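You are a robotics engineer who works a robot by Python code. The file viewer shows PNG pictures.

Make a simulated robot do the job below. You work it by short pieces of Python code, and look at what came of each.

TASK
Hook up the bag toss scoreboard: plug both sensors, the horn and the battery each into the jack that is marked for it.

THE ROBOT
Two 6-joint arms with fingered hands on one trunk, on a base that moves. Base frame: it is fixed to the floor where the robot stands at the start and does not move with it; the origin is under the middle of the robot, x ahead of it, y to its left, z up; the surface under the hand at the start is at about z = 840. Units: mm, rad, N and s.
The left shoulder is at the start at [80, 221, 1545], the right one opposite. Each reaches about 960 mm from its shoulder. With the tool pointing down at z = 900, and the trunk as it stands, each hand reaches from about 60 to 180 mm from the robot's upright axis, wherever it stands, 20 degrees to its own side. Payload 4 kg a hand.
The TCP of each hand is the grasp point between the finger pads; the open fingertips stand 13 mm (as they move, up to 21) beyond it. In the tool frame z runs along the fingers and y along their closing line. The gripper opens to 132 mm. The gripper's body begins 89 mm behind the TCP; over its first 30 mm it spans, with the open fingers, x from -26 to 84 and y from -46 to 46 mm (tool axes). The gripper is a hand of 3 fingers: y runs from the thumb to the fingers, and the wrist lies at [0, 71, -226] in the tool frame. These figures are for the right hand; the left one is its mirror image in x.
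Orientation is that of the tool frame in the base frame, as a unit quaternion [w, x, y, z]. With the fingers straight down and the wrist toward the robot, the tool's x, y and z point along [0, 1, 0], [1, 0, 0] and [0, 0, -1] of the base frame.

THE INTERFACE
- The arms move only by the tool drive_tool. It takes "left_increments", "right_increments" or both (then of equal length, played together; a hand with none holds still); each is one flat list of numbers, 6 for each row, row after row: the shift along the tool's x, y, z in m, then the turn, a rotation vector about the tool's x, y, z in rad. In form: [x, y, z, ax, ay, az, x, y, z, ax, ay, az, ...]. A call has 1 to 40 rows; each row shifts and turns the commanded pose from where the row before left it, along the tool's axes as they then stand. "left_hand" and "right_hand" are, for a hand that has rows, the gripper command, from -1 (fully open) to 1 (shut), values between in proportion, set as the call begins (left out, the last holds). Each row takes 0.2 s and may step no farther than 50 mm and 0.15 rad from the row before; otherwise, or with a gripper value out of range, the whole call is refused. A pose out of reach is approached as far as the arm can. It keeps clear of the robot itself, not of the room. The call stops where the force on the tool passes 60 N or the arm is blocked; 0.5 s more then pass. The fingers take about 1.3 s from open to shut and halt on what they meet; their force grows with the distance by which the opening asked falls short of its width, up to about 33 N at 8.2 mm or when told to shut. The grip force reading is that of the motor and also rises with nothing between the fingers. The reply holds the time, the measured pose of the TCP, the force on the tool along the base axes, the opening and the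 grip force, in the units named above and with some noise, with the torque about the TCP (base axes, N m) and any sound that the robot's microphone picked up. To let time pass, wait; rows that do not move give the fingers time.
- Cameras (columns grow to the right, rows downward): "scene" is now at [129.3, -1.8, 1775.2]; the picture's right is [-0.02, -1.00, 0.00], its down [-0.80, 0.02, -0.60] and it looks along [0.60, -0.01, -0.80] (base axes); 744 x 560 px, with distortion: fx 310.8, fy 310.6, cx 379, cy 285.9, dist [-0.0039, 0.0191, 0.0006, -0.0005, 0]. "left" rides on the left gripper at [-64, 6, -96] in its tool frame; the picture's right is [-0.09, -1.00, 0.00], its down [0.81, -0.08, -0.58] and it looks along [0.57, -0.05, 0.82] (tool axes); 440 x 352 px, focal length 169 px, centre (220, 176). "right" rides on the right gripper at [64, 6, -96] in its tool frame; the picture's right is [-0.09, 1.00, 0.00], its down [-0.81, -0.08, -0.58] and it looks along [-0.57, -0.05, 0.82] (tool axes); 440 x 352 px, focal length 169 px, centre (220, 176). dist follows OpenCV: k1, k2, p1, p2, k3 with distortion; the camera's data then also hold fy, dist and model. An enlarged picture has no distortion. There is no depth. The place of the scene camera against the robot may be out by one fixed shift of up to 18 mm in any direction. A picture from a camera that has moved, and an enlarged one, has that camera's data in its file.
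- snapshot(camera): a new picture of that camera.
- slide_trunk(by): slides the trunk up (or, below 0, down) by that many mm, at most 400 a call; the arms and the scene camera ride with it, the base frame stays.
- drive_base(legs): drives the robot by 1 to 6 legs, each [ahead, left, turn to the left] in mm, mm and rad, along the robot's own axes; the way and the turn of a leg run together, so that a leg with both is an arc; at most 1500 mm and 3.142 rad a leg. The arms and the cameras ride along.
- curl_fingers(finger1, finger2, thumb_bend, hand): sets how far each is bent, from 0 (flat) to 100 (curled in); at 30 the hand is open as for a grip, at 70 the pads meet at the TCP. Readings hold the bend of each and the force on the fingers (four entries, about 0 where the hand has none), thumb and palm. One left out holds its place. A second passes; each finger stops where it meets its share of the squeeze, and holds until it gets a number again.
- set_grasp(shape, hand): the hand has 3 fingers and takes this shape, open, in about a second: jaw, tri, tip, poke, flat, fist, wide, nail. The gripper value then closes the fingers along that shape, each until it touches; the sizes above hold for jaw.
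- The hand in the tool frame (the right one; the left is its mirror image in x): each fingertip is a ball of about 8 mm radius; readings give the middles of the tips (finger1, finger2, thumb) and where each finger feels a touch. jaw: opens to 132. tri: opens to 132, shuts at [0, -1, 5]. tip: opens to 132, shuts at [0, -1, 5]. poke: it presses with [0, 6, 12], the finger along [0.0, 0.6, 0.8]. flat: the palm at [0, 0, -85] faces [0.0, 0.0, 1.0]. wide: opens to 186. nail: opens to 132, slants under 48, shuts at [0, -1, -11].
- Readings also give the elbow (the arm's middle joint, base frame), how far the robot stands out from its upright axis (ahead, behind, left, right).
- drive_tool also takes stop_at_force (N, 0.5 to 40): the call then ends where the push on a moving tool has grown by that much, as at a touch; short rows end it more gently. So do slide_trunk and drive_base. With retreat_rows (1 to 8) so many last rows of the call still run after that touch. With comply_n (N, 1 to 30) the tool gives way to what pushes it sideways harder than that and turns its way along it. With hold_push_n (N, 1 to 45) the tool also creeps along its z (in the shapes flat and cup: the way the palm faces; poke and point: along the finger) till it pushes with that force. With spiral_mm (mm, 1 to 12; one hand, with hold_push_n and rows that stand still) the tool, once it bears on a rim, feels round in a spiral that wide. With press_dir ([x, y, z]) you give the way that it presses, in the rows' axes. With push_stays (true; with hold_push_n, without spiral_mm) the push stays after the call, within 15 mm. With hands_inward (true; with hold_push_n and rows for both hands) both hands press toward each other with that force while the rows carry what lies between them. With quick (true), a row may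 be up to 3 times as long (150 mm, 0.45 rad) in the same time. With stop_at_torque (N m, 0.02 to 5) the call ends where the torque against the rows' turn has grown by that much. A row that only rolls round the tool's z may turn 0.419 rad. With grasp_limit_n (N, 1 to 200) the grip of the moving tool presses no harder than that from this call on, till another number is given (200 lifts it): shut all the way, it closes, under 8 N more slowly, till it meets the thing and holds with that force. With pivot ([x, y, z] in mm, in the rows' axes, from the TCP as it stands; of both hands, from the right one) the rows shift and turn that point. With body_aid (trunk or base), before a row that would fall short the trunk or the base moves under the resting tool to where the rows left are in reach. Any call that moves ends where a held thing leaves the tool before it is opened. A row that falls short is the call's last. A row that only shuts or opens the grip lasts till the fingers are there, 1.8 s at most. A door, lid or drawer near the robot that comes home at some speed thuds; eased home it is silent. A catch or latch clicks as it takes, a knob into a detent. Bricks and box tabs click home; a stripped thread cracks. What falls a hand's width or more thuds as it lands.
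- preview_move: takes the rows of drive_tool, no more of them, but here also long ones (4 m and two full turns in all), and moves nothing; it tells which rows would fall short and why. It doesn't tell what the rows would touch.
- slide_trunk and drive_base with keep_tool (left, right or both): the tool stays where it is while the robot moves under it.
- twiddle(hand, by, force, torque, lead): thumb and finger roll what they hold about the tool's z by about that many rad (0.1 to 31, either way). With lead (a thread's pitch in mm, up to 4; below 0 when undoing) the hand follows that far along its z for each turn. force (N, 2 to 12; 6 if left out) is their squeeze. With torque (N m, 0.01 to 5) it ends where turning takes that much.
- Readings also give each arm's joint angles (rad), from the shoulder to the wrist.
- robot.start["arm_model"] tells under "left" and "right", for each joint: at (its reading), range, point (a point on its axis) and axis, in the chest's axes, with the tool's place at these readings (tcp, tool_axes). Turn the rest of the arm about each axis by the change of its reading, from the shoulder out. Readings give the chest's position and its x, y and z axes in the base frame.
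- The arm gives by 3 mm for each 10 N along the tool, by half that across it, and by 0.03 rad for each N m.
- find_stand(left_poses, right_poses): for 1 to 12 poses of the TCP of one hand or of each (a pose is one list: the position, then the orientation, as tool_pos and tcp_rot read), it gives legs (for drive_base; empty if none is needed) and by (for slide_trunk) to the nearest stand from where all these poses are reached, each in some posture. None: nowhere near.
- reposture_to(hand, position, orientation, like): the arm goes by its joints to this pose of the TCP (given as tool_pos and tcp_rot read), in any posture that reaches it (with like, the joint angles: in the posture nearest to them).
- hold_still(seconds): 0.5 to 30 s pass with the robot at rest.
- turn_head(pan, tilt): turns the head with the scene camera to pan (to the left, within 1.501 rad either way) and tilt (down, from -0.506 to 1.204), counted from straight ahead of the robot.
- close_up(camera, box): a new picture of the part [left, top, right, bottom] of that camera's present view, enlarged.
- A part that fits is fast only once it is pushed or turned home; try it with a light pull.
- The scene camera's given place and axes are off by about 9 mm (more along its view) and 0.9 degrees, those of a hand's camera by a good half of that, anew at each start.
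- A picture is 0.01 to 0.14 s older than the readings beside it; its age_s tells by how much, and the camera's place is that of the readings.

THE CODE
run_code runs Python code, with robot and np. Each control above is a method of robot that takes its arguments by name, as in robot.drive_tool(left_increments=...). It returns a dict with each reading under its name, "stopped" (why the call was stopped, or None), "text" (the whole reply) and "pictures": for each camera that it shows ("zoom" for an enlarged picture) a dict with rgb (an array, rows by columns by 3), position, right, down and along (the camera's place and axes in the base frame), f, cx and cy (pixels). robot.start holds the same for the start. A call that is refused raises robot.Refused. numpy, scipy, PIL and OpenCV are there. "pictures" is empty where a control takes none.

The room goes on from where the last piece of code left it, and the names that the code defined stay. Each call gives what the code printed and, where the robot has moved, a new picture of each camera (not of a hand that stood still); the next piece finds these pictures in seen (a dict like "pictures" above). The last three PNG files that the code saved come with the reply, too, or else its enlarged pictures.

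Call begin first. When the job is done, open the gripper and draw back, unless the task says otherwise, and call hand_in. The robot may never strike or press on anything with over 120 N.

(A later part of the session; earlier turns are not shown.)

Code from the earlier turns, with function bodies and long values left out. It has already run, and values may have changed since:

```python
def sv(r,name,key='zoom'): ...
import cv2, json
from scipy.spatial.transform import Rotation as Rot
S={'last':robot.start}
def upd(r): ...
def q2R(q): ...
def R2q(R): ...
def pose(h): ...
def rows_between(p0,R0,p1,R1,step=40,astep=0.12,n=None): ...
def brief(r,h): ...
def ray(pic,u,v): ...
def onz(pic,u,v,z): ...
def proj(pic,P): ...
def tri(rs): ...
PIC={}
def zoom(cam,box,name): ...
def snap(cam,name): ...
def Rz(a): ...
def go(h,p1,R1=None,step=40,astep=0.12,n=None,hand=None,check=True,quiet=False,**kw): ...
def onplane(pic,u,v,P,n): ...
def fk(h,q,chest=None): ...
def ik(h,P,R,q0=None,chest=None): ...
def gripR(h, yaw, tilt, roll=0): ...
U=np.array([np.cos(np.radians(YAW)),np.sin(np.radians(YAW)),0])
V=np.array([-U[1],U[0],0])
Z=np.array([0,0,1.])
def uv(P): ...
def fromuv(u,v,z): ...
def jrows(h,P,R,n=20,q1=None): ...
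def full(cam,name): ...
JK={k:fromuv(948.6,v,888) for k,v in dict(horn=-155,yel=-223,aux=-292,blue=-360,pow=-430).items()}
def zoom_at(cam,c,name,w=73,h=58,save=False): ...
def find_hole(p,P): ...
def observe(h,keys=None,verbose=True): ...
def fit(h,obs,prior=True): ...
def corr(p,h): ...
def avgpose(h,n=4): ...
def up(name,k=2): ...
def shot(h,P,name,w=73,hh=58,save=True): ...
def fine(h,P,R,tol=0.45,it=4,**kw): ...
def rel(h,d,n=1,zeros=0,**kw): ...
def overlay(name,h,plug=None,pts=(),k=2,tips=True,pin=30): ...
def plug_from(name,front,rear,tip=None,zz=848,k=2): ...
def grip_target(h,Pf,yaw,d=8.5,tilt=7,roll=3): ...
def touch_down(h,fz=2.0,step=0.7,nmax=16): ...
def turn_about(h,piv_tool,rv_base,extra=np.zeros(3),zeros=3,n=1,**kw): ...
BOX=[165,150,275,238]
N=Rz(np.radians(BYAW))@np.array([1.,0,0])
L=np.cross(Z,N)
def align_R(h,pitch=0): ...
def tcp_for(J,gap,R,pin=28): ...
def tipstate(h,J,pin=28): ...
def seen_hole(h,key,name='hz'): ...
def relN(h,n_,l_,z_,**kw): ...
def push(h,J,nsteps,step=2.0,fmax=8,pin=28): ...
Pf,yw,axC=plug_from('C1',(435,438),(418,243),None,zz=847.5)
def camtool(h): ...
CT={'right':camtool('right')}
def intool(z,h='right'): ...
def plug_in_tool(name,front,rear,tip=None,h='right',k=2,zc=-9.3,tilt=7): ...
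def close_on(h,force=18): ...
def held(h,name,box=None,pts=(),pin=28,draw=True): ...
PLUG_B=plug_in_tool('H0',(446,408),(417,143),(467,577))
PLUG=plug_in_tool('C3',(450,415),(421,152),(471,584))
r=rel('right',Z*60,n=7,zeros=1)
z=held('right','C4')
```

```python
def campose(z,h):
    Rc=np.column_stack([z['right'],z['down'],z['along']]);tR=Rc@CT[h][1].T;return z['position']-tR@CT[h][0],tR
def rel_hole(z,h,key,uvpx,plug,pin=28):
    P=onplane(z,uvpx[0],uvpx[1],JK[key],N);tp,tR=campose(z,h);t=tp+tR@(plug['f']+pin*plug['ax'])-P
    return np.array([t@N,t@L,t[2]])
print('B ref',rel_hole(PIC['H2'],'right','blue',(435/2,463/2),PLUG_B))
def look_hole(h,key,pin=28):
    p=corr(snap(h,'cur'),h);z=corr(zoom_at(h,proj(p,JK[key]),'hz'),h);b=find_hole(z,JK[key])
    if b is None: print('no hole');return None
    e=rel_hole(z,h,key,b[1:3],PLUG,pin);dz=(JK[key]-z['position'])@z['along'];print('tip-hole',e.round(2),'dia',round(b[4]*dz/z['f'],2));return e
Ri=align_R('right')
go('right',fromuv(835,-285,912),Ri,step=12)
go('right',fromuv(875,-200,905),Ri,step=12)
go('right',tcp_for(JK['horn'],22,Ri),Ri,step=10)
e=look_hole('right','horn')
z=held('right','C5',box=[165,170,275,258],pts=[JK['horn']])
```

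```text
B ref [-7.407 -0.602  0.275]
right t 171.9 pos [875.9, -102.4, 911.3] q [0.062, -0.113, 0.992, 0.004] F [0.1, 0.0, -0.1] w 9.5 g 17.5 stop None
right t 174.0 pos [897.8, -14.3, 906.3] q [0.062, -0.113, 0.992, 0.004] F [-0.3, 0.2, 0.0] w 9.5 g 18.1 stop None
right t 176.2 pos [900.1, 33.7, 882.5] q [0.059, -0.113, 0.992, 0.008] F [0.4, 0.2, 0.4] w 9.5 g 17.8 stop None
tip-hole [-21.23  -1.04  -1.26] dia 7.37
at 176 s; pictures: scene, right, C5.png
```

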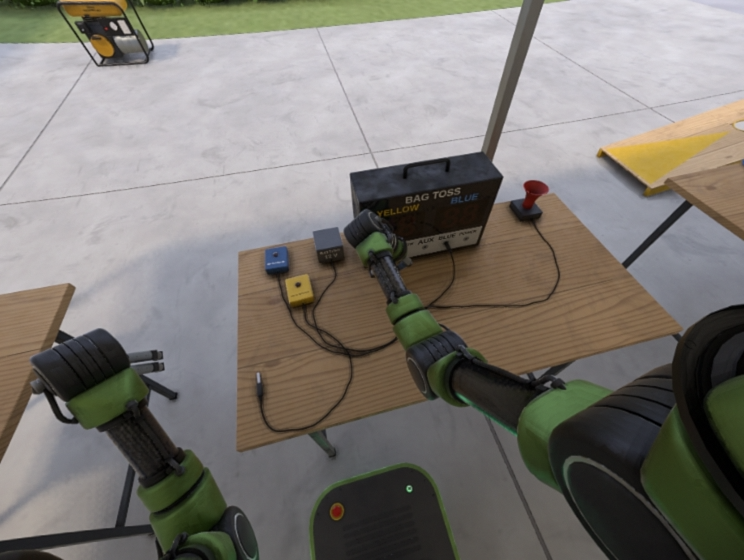

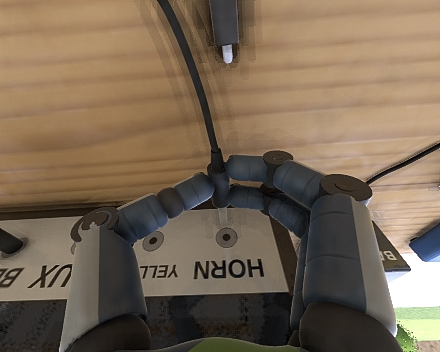

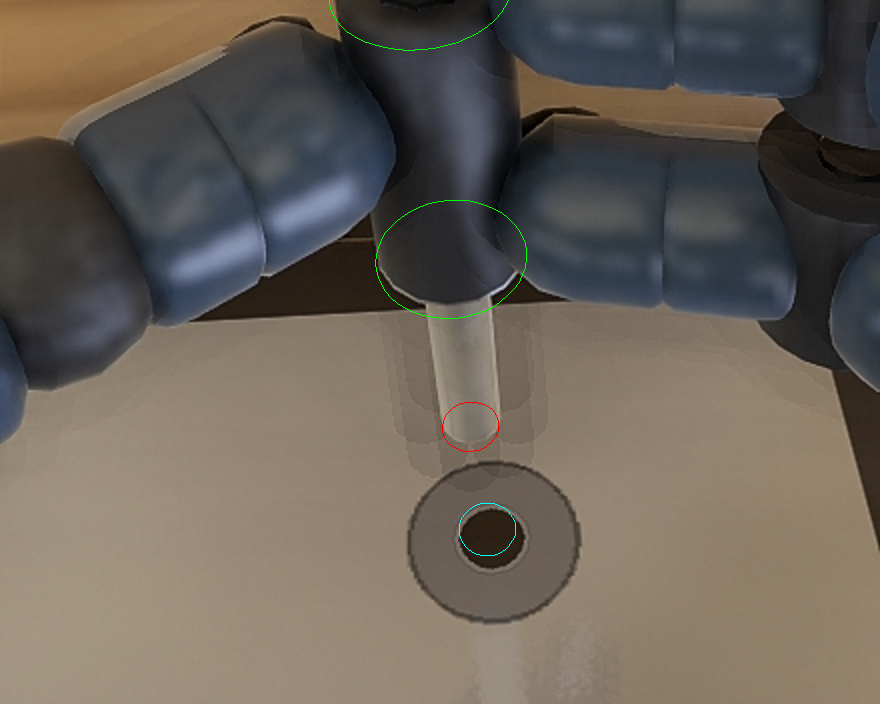

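```python
def wrist_gap(h):
    q=S['last'][h+'_joint angles'];p,R,pts=fk(h,q);tp,tR=pose(h);W=tp+tR@np.array([0,71,-226])
    fore=pts[5]-pts[4];fore/=np.linalg.norm(fore);ra=tR@np.array([0,-0.638,0.77]);a=np.cross(fore,ra);a/=np.linalg.norm(a)
    d=(JK['aux']-W)@N;c=abs(a@N);print('wrist dist',round(d,1),'extent',round(38*c+35*np.sqrt(1-c*c),1),'z',round(W[2]))
def servo(h,key,gaps=(13,10,10),pin=28,ref=(-0.3,0.3)):
    for gap in gaps:
        e=look_hole(h,key,pin)
        if e is None: return
        r=relN(h,-gap-e[0],ref[0]-e[1],ref[1]-e[2],n=2,zeros=2)
    return look_hole(h,key,pin)
p,R=pose('right');Ri=align_R('right');tipw=p+R@(PLUG['f']+28*PLUG['ax'])
go('right',tipw-Ri@(PLUG['f']+28*PLUG['ax']),Ri,n=2)
e=servo('right','horn',gaps=(13,10))
print(tipstate('right',JK['horn']));wrist_gap('right')
z=held('right','C5',box=[185,185,265,249],pts=[JK['horn']])
```

```text
right t 176.9 pos [899.2, 32.7, 881.0] q [0.061, -0.112, 0.992, 0.007] F [-0.7, -0.5, -0.1] w 9.5 g 18.3 stop None
tip-hole [-21.52  -2.64  -2.02] dia 7.3
uvz [ 895.027 -152.622  884.5  ] F [0.062 0.293 0.1  ] w 9.5 g 17.7 stop None
no hole
(array([-13.773,   0.804,   1.623]), array([0.031, 0.152]))
wrist dist 91.4 extent 35.1 z 1109
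at 178 s; pictures: scene, right, C5.png
```

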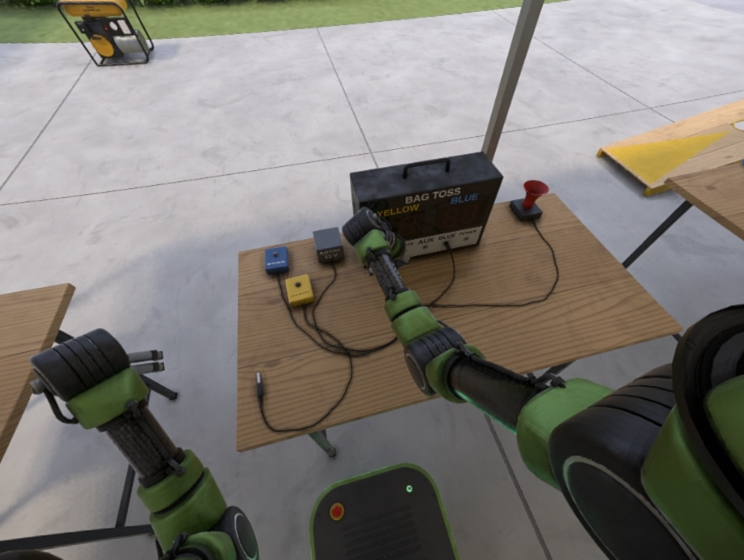

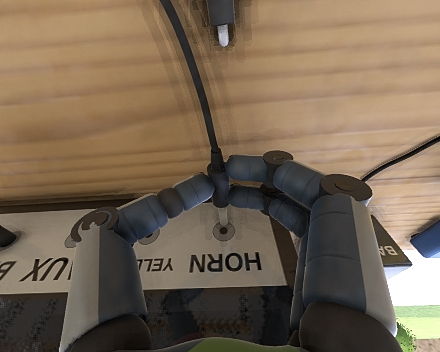

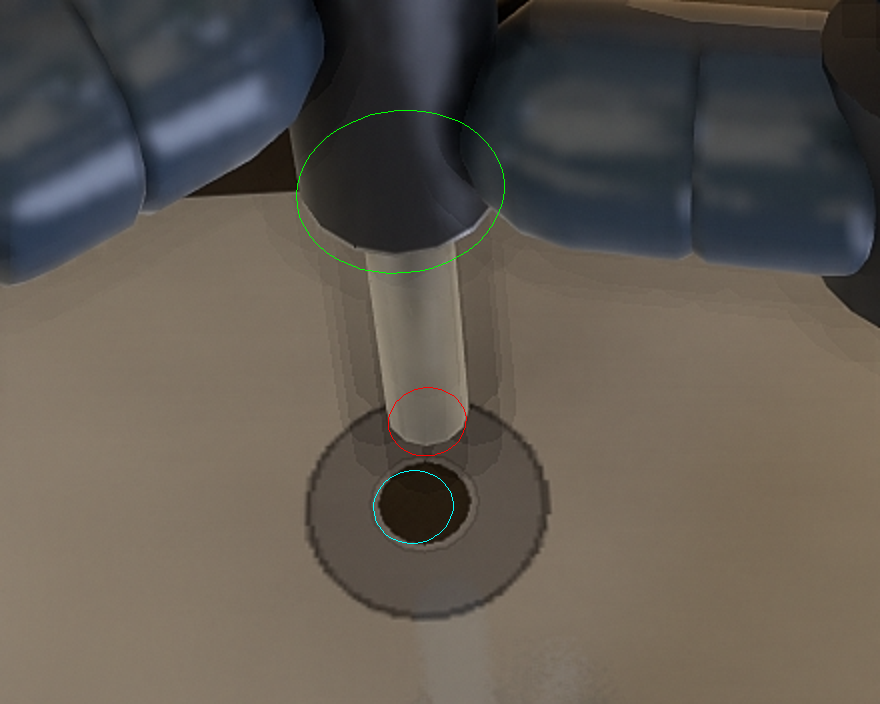

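```python
def find_hole(p,P):
    g=cv2.GaussianBlur(np.asarray(p['rgb']).astype('float32').mean(2),(0,0),1.0)
    c=proj(p,P);dist=(P-p['position'])@p['along'];rad=3.6*p['f']/dist
    white=np.percentile(g,75)
    for fr in (0.45,0.4,0.5,0.35,0.3):
        best=None
        m=(g<white*fr).astype('uint8')
        cs,_=cv2.findContours(m,cv2.RETR_LIST,cv2.CHAIN_APPROX_NONE)
        for k in cs:
            A=cv2.contourArea(k)
            if len(k)<20 or not 0.35*np.pi*rad**2<A<2.0*np.pi*rad**2: continue
            (x,y),(a,b),an=cv2.fitEllipse(k)
            fill=A/(np.pi*a*b/4);hull=cv2.contourArea(cv2.convexHull(k))
            if abs(fill-1)>0.05 or A/hull<0.93 or min(a,b)/max(a,b)<0.45: continue
            if not(0<x<g.shape[1] and 0<y<g.shape[0]) or g[int(y),int(x)]>white*fr: continue
            d=np.hypot(x-c[0],y-c[1])
            if d<rad*6 and (best is None or d<best[0]): best=(d,x+0.5,y+0.5,a,b)
        if best: return best
print(rel_hole(PIC['C5'],'right','horn',(426/2,503/2),PLUG))
e=servo('right','horn',gaps=(10,))
z=held('right','C5',box=[185,185,265,249],pts=[JK['horn']])
if e is not None and abs(e[1]+0.3)<0.8 and abs(e[2]-0.3)<0.9:
    r=relN('right',17,0,0,n=17,stop_at_force=4)
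    print(tipstate('right',JK['horn']))
    z=held('right','C6',box=[185,185,265,249],pts=[JK['horn']])
```

```text
[-13.819   0.991   1.147]
tip-hole [-13.82   1.09   1.15] dia 7.25
uvz [ 898.806 -153.118  884.7  ] F [-0.116 -1.509 -0.5  ] w 9.5 g 17.9 stop None
tip-hole [-9.51 -0.55  0.16] dia 7.28
uvz [ 916.218 -153.446  884.3  ] F [-1.155  1.779 -1.   ] w 9.5 g 17.4 stop None
(array([ 7.43 , -0.185,  1.326]), array([0.032, 0.038]))
at 182 s; pictures: scene, right, C5.png, C6.png
```

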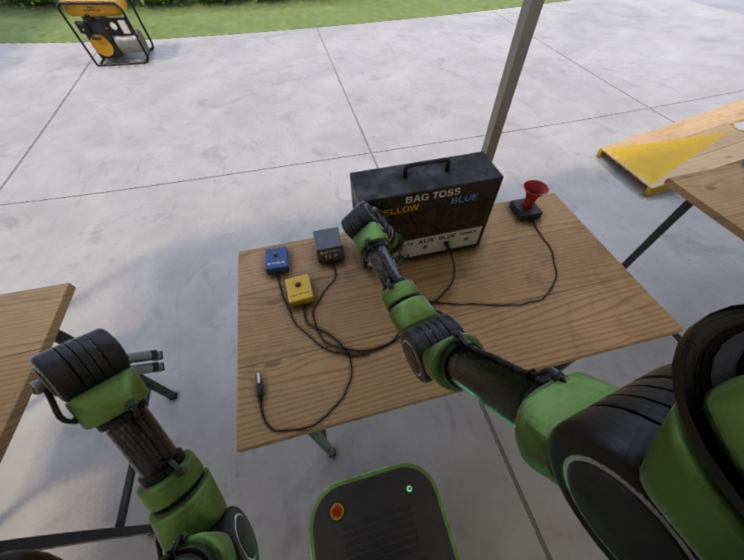

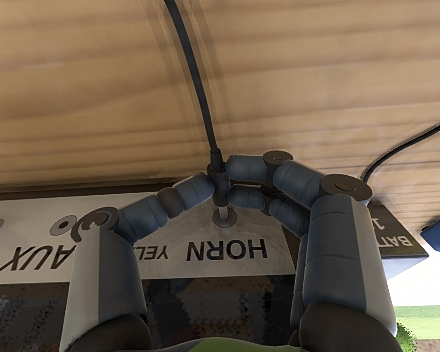

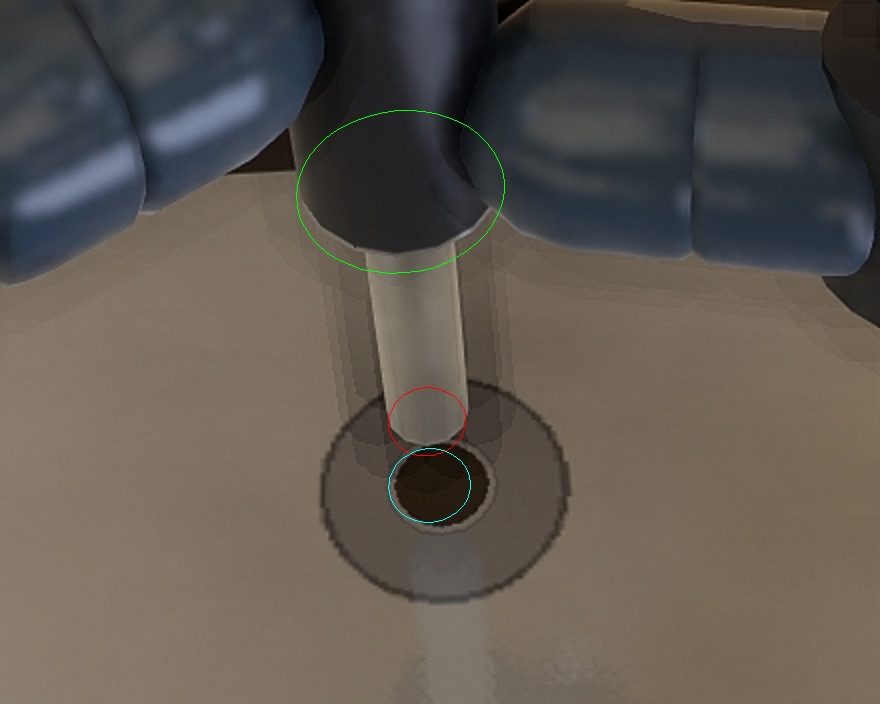

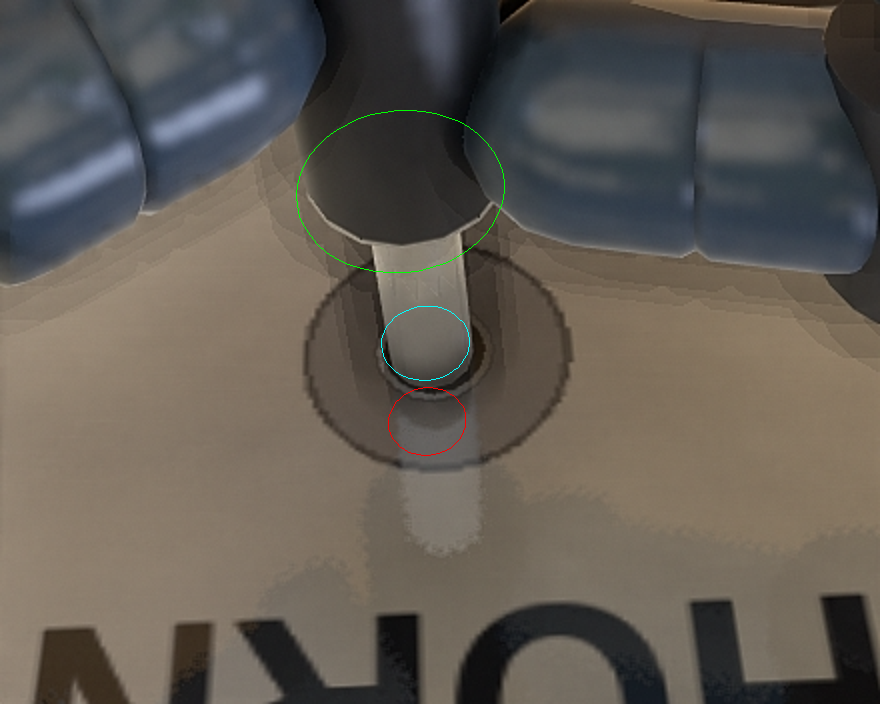

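```python
def push(h,J,nsteps,step=2.0,fmax=8,pin=28,maxdepth=33):
    F=np.zeros(3)
    for i in range(nsteps):
        side=np.clip(np.where(np.abs(F[1:])>0.7,F[1:]*0.2,0),-0.5,0.5)
        p,R=pose(h);row=list(R.T@(N*step+L*side[0]+Z*side[1])/1000)+[0,0,0]
        r=upd(robot.drive_tool(**{h+'_increments':[float(v) for v in row+[0]*18]}))
        mf=np.array(r[h+'_mean force']);F=np.array([mf@N,mf@L,mf[2]])
        snd=[l for l in r['text'].split('\n') if 'sound' in l.lower() or 'click' in l.lower()]
        t=tipstate(h,J,pin)[0]
        print(t.round(1),'F',F.round(1),r[h+'_finger forces'],r[h+'_gripper_width'],r['stopped'],snd)
        if np.linalg.norm(F)>fmax or r['stopped'] or t[0]>maxdepth: break
    return r
r=relN('right',0,0.5,-0.4,n=1,zeros=1)
r=push('right',JK['horn'],8,step=2,fmax=7)
r=push('right',JK['horn'],14,step=1.3,fmax=14.5)
wrist_gap('right')
z=held('right','C6',box=[175,170,275,250],pts=[JK['horn']])
```

```text
uvz [ 916.862 -153.787  883.2  ] F [0.258 0.252 0.3  ] w 9.5 g 18.2 stop None
[10.7 -0.4  1.7] F [-0.4  0.2 -0.3] [7.7, 7.4, 0.0, 0.0, 14.4, 0.0] 9.5 None []
[11.   0.4  1.7] F [-2.1 -0.2 -0.1] [7.9, 7.2, 0.0, 0.0, 14.5, 0.0] 9.5 None []
[13.3 -0.6  0.6] F [-3.8 -0.2 -0.5] [7.9, 7.2, 0.0, 0.0, 14.3, 0.1] 9.5 None []
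[14.8  0.6  1.5] F [-3.1 -0.2 -0.5] [8.1, 6.7, 0.1, 0.0, 14.5, 0.0] 9.5 None []
[18.3  1.1  0.3] F [-3.1 -0.1 -0.4] [7.8, 6.8, 0.1, 0.0, 14.5, 0.0] 9.5 None []
[19.1  0.3  1. ] F [-4.4 -0.6 -0.2] [8.0, 7.0, 0.0, 0.1, 14.8, 0.1] 9.5 None []
[19.   0.8  1.1] F [-6.5 -0.5 -0.2] [7.9, 7.2, 0.0, 0.0, 14.8, 0.0] 9.5 None []
[19.7  0.7  0.6] F [-9.5  0.   0. ] [7.4, 8.1, 0.0, 0.0, 14.8, 0.0] 9.4 None []
[20.6  1.  -0.1] F [-10.6   0.3  -0.1] [7.5, 8.4, 0.1, 0.1, 15.1, 0.0] 9.5 None []
[23.9 -0.  -0.3] F [-9.3 -0.7 -0.2] [7.7, 7.8, 0.1, 0.0, 15.3, 0.1] 9.5 None []
[25.7  0.5  1. ] F [-9.5 -0.1  0.3] [7.4, 7.9, 0.0, 0.0, 15.2, 0.1] 9.5 None []
[26.3  1.1  0.4] F [-9.9  0.   1.2] [7.4, 8.4, 0.0, 0.0, 15.7, 0.0] 9.5 None []
[27.5  0.7  1.1] F [-8.9  0.6  0.5] [8.0, 8.0, 0.0, 0.0, 15.3, 0.0] 9.4 None []
[29.1  1.3 -0.5] F [-9.  -0.2 -0.2] [8.1, 7.8, 0.0, 0.1, 15.5, 0.0] 9.4 None []
[30.6  0.   0.9] F [-9.1 -0.   0.5] [8.1, 7.5, 0.0, 0.0, 15.9, 0.0] 9.4 None []
[30.9  0.4  0.5] F [-11.   -1.4   1.2] [8.1, 7.4, 0.1, 0.0, 16.6, 0.0] 9.4 None []
[31.   0.4  0.5] F [-12.   -0.4   1.7] [8.4, 8.0, 0.1, 0.0, 16.2, 0.1] 9.4 None []
[31.2  0.3  0.6] F [-14.5   0.4   0.6] [8.3, 8.6, 0.1, 0.1, 15.6, 0.1] 9.4 None []
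[31.4  0.3  0.6] F [-17.    0.9   0.4] [8.2, 9.1, 0.1, 0.0, 16.3, 0.0] 9.5 None []
wrist dist 45.3 extent 37.5 z 1108
at 200 s; pictures: scene, right, C6.png
```

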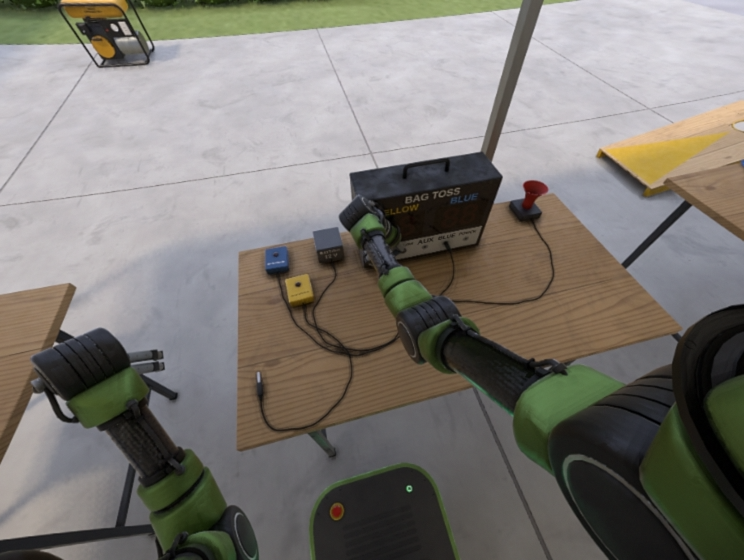

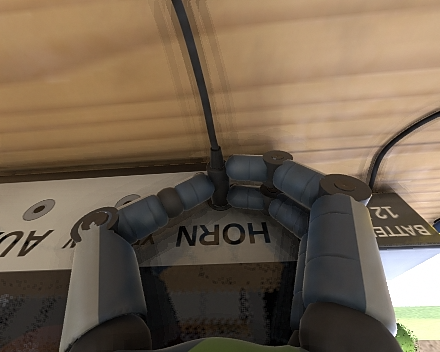

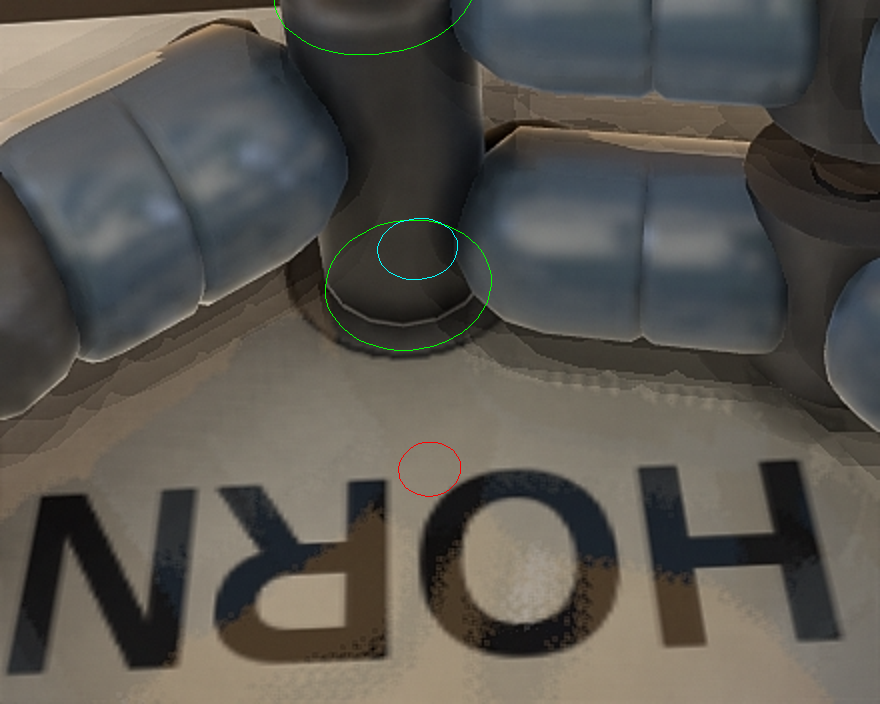

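```python
r=relN('right',-4,0,0,n=2,zeros=2)
r=relN('right',0,0,0,n=1,zeros=4,hand=0.55)
r=relN('right',-10,0,32,n=4)
r=go('right',fromuv(850,-150,925),gripR('right',12,7,0),step=20)
r=go('right',fromuv(800,-148,885),gripR('right',12,7,0),step=20)
z=shot('right',fromuv(800,-146,847.5),'A1',150,120);up('A1')
zoom('scene',[240,215,440,445],'sc')
```

```text
uvz [ 939.957 -152.869  883.8  ] F [-11.107   1.134   0.9  ] w 9.5 g 17.8 stop None
uvz [ 938.532 -152.361  881.9  ] F [-0.035  0.314 -0.4  ] w 29.2 g 0.1 stop None
uvz [ 933.589 -153.969  917.3  ] F [-0.279 -0.35  -0.5  ] w 29.2 g 0.0 stop None
right t 206.9 pos [861.7, 29.4, 924.0] q [0.059, -0.103, 0.993, 0.006] F [-0.8, 0.7, 0.8] w 29.2 g 0.0 stop None
right t 208.1 pos [812.4, 23.7, 885.7] q [0.063, -0.105, 0.992, 0.006] F [-0.4, -1.0, 0.4] w 29.2 g 0.0 stop None
at 208 s; pictures: scene, right, A1.png, sc.png
```

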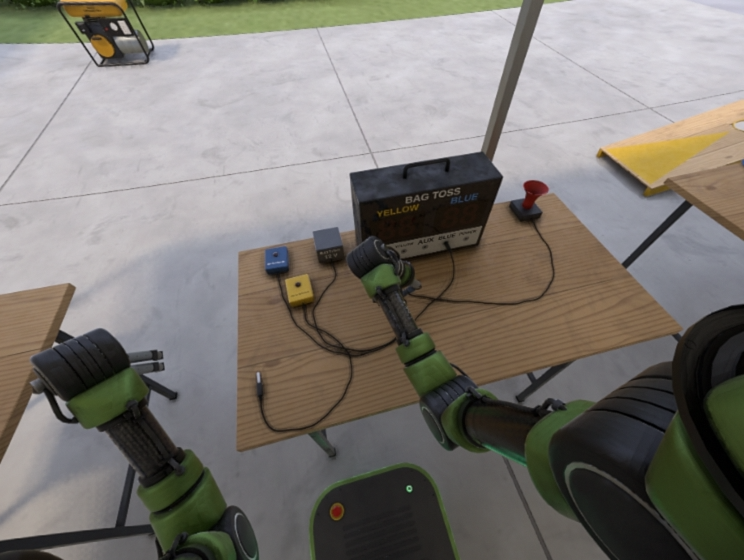

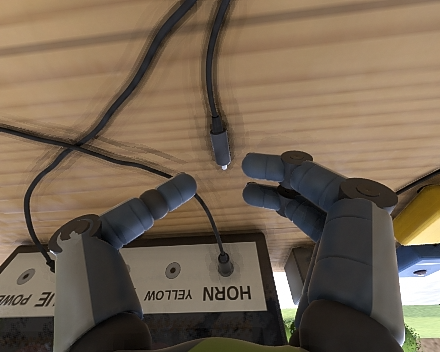

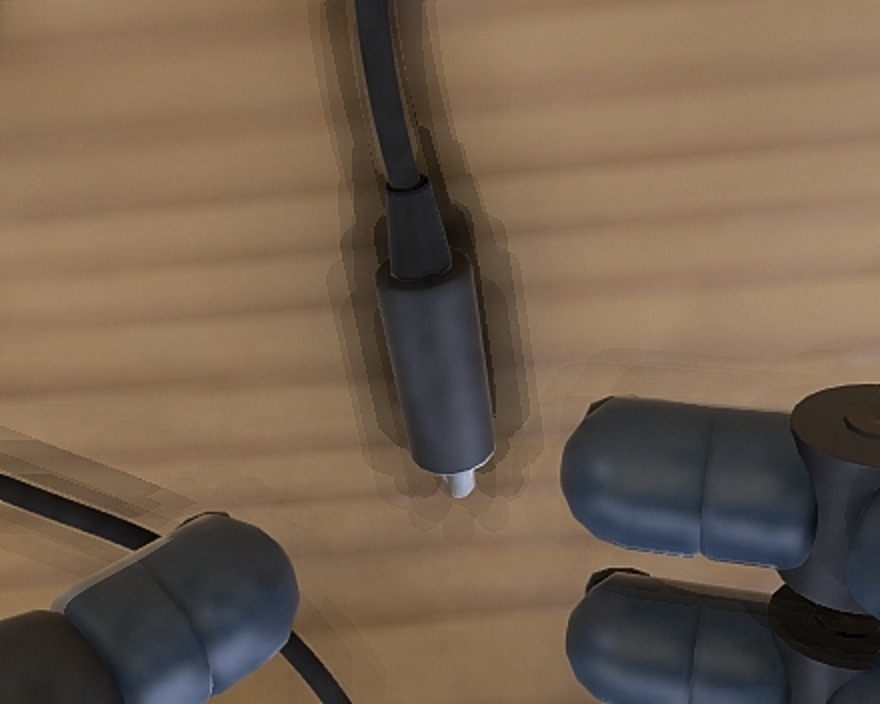

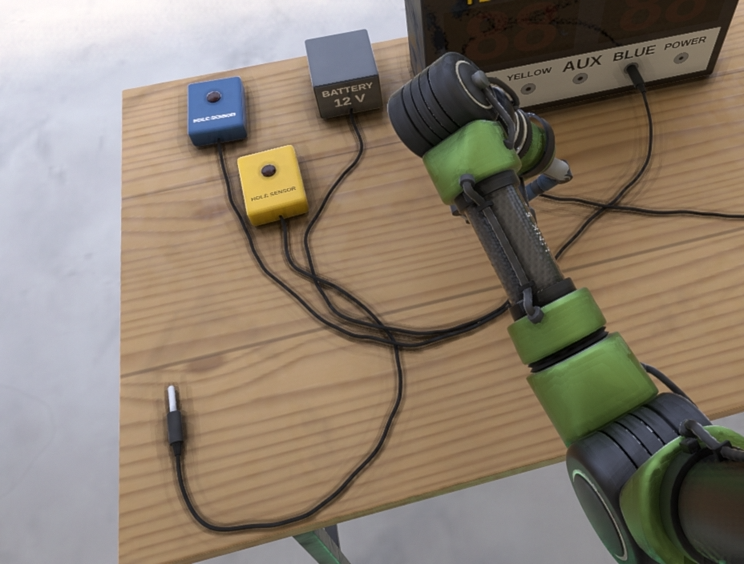

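```python
Pf,yw,axA=plug_from('A1',(453,455),(424,270),(462,492),zz=847.5)
Pg,Rg=grip_target('right',Pf,yw,d=9.5,tilt=7,roll=-0.3);Pg[2]=839.5;print(uv(Pg))
r=go('right',Pg+Z*14,Rg,hand=0.58,step=15)
r=go('right',Pg+Z*4,Rg,step=5)
r=touch_down('right',2.0)
z=held('right','A2',draw=False);print(uv(z['tp']),z['tR'][2])
```

```text
front [ 819.471 -145.592  847.5  ] len 32.56248335769878 yaw 15.430297109833523 total 40.412841307797535
[ 799.161 -146.256  839.5  ]
right t 209.3 pos [812.9, 22.8, 853.2] q [0.06, -0.135, 0.989, 0.006] F [0.6, 0.2, 0.4] w 27.4 g 0.2 stop None
right t 210.0 pos [812.0, 22.2, 844.9] q [0.06, -0.135, 0.989, 0.006] F [-0.2, -0.3, 0.5] w 27.4 g 0.1 stop None
touch 7 [ 798.653 -145.734  839.2  ] [0.35, 0.51, 3.09] [0.7, 0.1, 0.0, 0.0, 2.8, 0.0] [[16.1, 17.3, -3.3], None, [5.3, -21.6, -2.0]] None
[ 798.938 -147.938  837.979] [-0.119 -0.004 -0.993]
at 217 s; pictures: scene, right, A2.png
```

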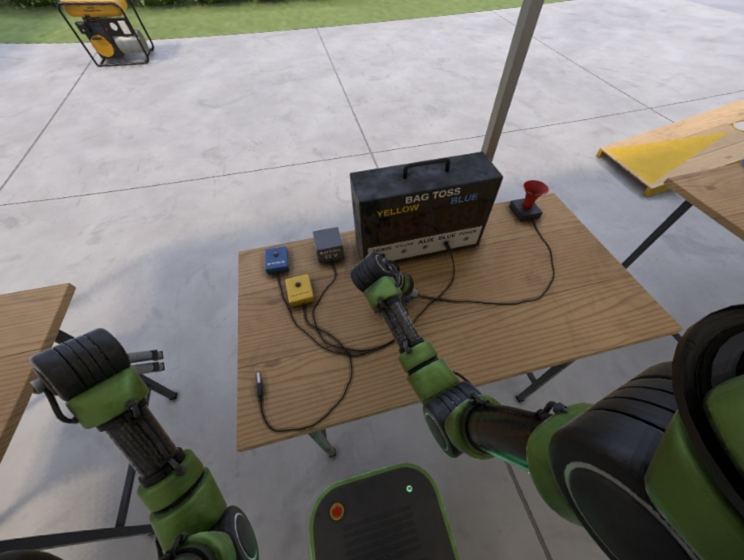

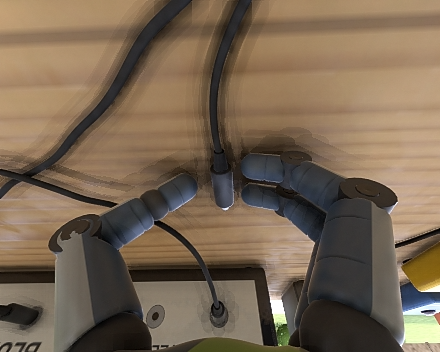

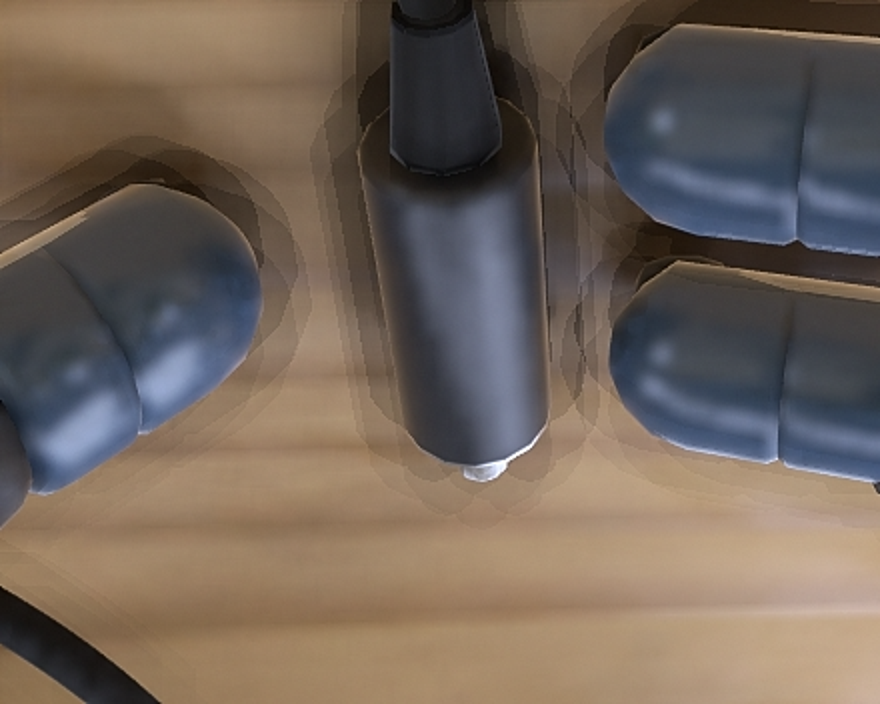

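```python
r=rel('right',V*1.2+Z*0.8,n=1,zeros=2)
r=touch_down('right',2.0)
r=close_on('right')
z=held('right','A3',draw=False);print(uv(z['tp']),z['tR'][2])
r=rel('right',Z*56,n=7,zeros=1)
z=held('right','A4',draw=False)
zoom('scene',[240,215,440,445],'sc')
```

```text
uvz [ 798.495 -147.438  840.7  ] F [ 0.142 -1.257  2.9  ] w 27.9 g 0.1 stop None
touch 0 [ 798.418 -147.32   840.7  ] [0.0, -1.51, 3.69] [0.0, 0.0, 0.0, 0.1, 3.9, 0.0] [None, None, [5.3, -21.6, 0.1]] None
uvz [ 797.583 -144.995  837.8  ] F [-0.258 -0.252  2.2  ] w 11.4 g 4.6 stop None
[2.4, 1.8, 0.0, 0.0, 5.2, 0.0] [[11.9, 13.6, -10.7], [-12.1, 13.1, -11.0], [-0.1, -13.8, -13.2]] [[11.4, 7.0, -9.2], [-11.5, 5.4, -9.5], [1.8, -8.0, -8.1]]
uvz [ 797.346 -145.149  837.7  ] F [0.913 0.93  2.2  ] w 9.6 g 18.0 stop None
[7.4, 7.3, 0.0, 0.0, 14.3, 0.0] [[11.9, 11.8, -12.2], [-12.6, 12.1, -10.6], [0.0, -12.2, -13.0]] [[11.1, 7.0, -11.4], [-11.9, 5.6, -10.4], [0.4, -6.6, -11.6]]
[ 798.841 -146.633  837.656] [-0.117 -0.003 -0.993]
uvz [ 798.126 -143.884  891.6  ] F [-0.691 -0.364  0.   ] w 9.5 g 18.2 stop None
at 225 s; pictures: scene, right, A3.png, A4.png, sc.png
```

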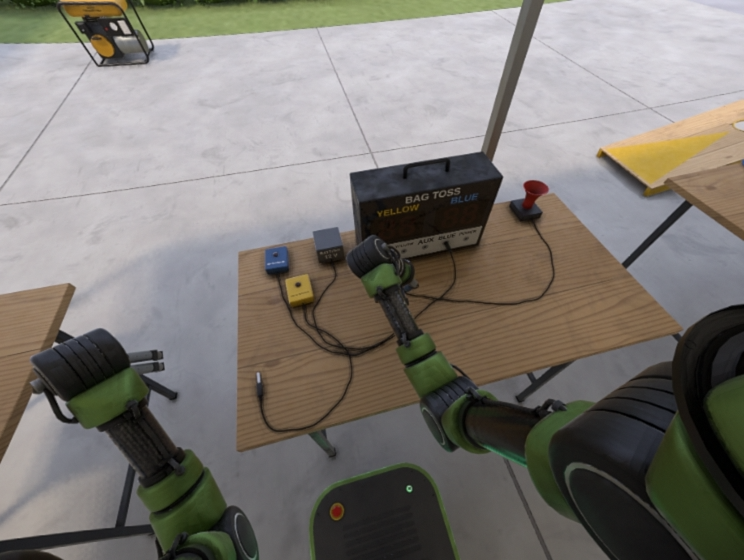

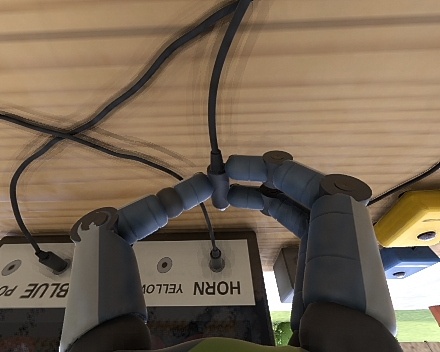

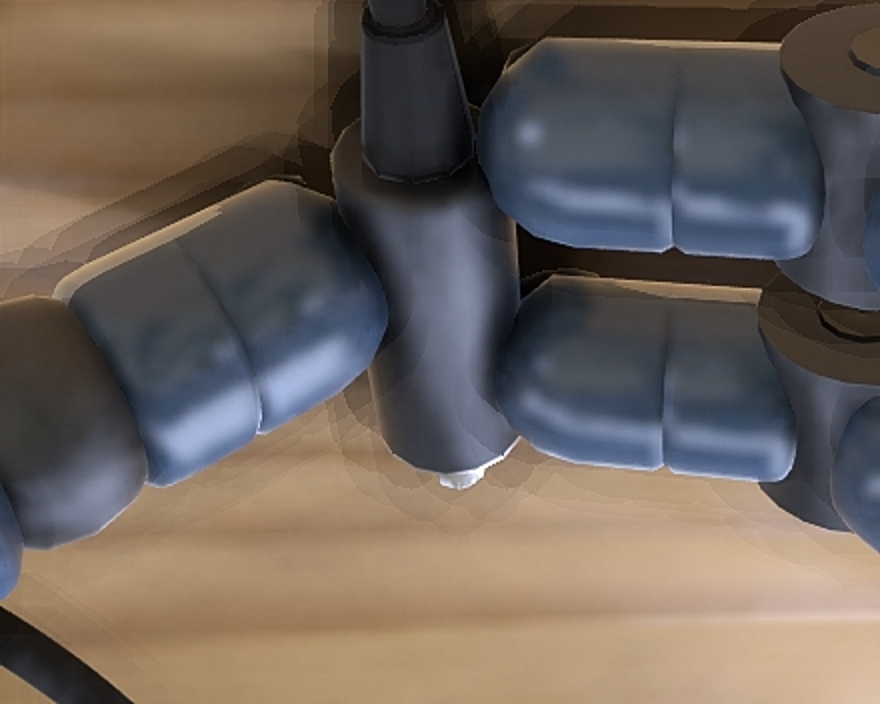

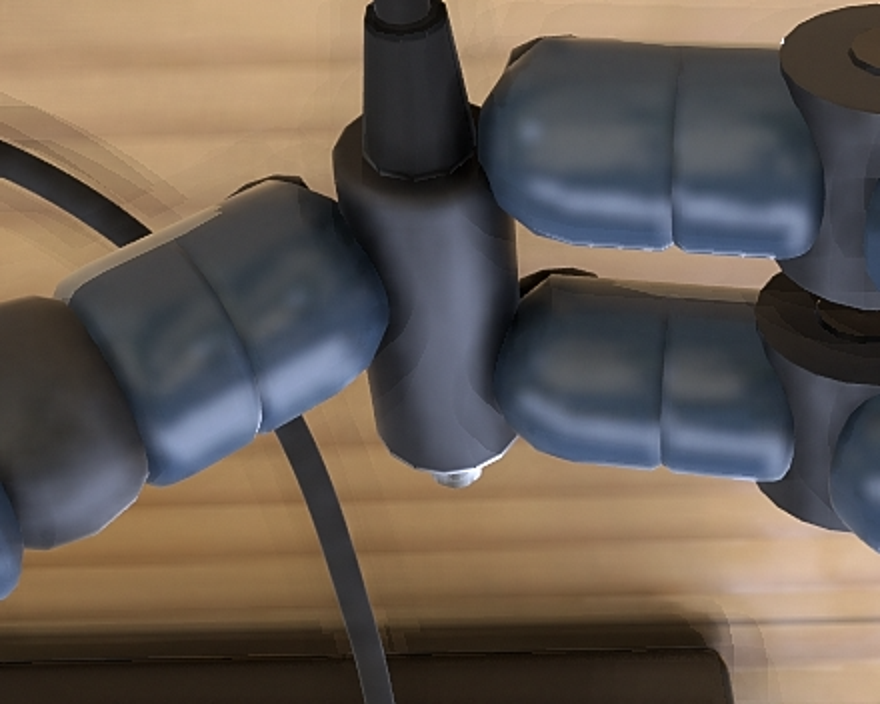

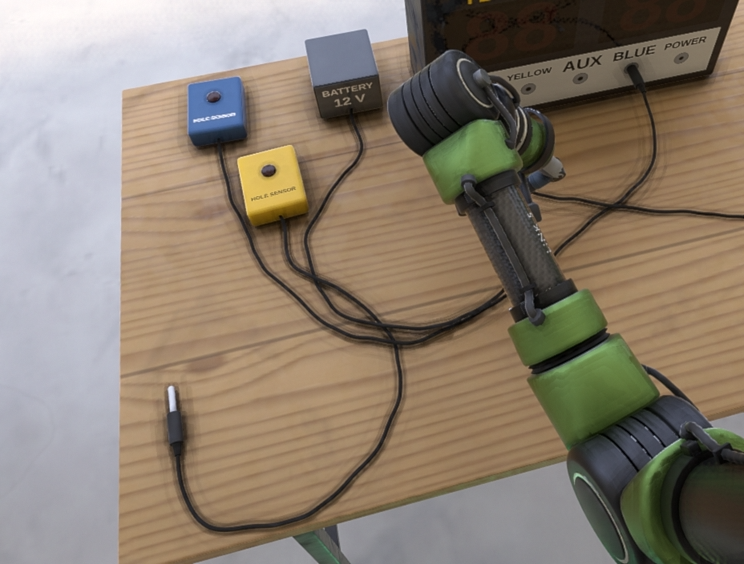

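```python
PLUG=plug_in_tool('A4',(449,423),(420,162),None)
Ri=align_R('right')
go('right',fromuv(815,-260,915),Ri,step=10)
zoom('scene',[235,215,485,445],'sc1')
go('right',fromuv(825,-370,920),Ri,step=10)
print(upd(robot.hold_still(seconds=1))['right_mean force'])
zoom('scene',[235,215,485,445],'sc2')
```

```text
f [-22.838  -1.777  -6.496] ax [-0.992 -0.014  0.122] len 31.588620136876663 31.588620136876663
right t 227.4 pos [852.5, -85.6, 917.2] q [0.063, -0.115, 0.991, 0.006] F [0.0, 0.6, -0.2] w 9.5 g 18.0 stop None
right t 230.2 pos [883.7, -191.0, 918.4] q [0.064, -0.114, 0.991, 0.005] F [-0.6, 0.1, -0.1] w 9.6 g 17.6 stop None
[-0.01, 0.14, -0.11]
at 231 s; pictures: scene, right, sc1.png, sc2.png
```

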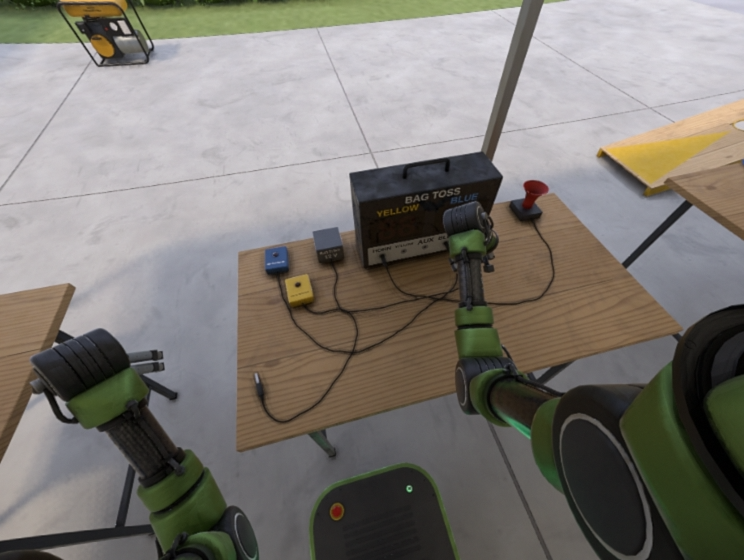

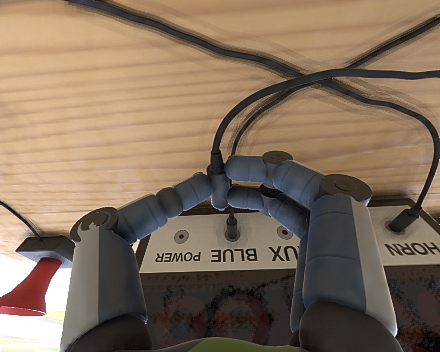

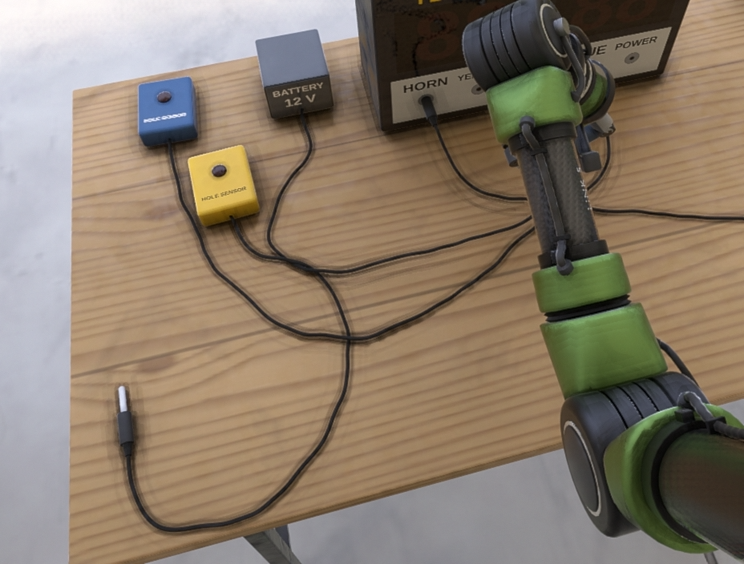

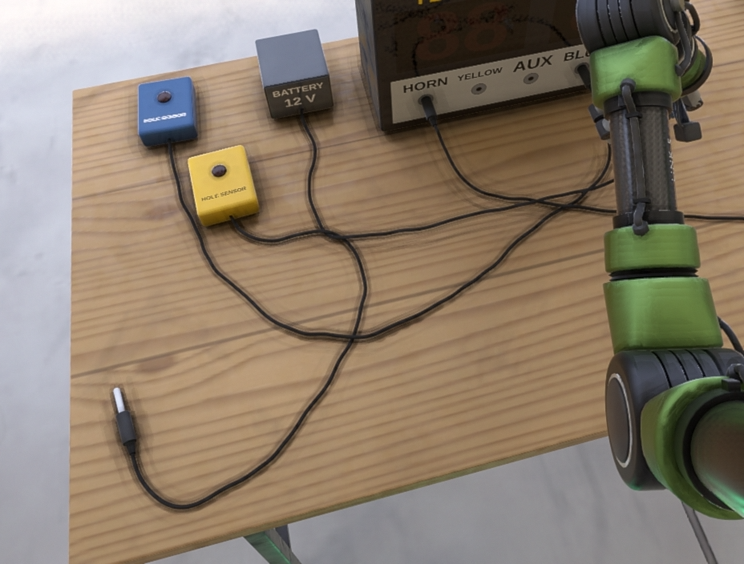

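```python
zt=intool(snap('right','cur'))
print('knuckles',onplane(zt,277,156,np.array([21,0,0]),np.array([1,0,0])),onplane(zt,346,186,np.array([24,0,0]),np.array([1,0,0])),onplane(zt,97,221,np.array([14,0,0]),np.array([1,0,0])))
Ri=Rot.from_rotvec(N*np.radians(15)).as_matrix()@align_R('right')
go('right',fromuv(865,-434,905),Ri,step=10,astep=0.04)
go('right',tcp_for(JK['pow'],26,Ri,pin=9),Ri,step=10)
print(upd(robot.hold_still(seconds=1))['right_mean force'],S['last']['right_joint angles'])
e=look_hole('right','pow',pin=9);wrist_gap('right')
z=held('right','A5',box=[165,170,275,258],pts=[JK['pow']],pin=9)
zoom('scene',[235,215,485,445],'sc2')
```

```text
knuckles [ 21.     31.144 -20.078] [ 24.     46.714 -50.899] [ 14.    -50.79  -51.259]
right t 234.0 pos [935.9, -244.1, 906.5] q [0.047, -0.105, 0.985, 0.13] F [1.0, -0.7, -0.2] w 9.5 g 18.0 stop None
right t 235.5 pos [972.1, -233.1, 884.1] q [0.044, -0.108, 0.984, 0.136] F [-0.8, 0.9, -0.9] w 9.5 g 18.3 stop None
[-0.13, 0.39, -0.1] [0.386, 0.684, 0.0, 1.03, -0.365, -1.445, -1.927]
tip-hole [-26.63   1.01   0.16] dia 6.44
wrist dist 85.2 extent 47.4 z 1119
at 236 s; pictures: scene, right, A5.png, sc2.png
```

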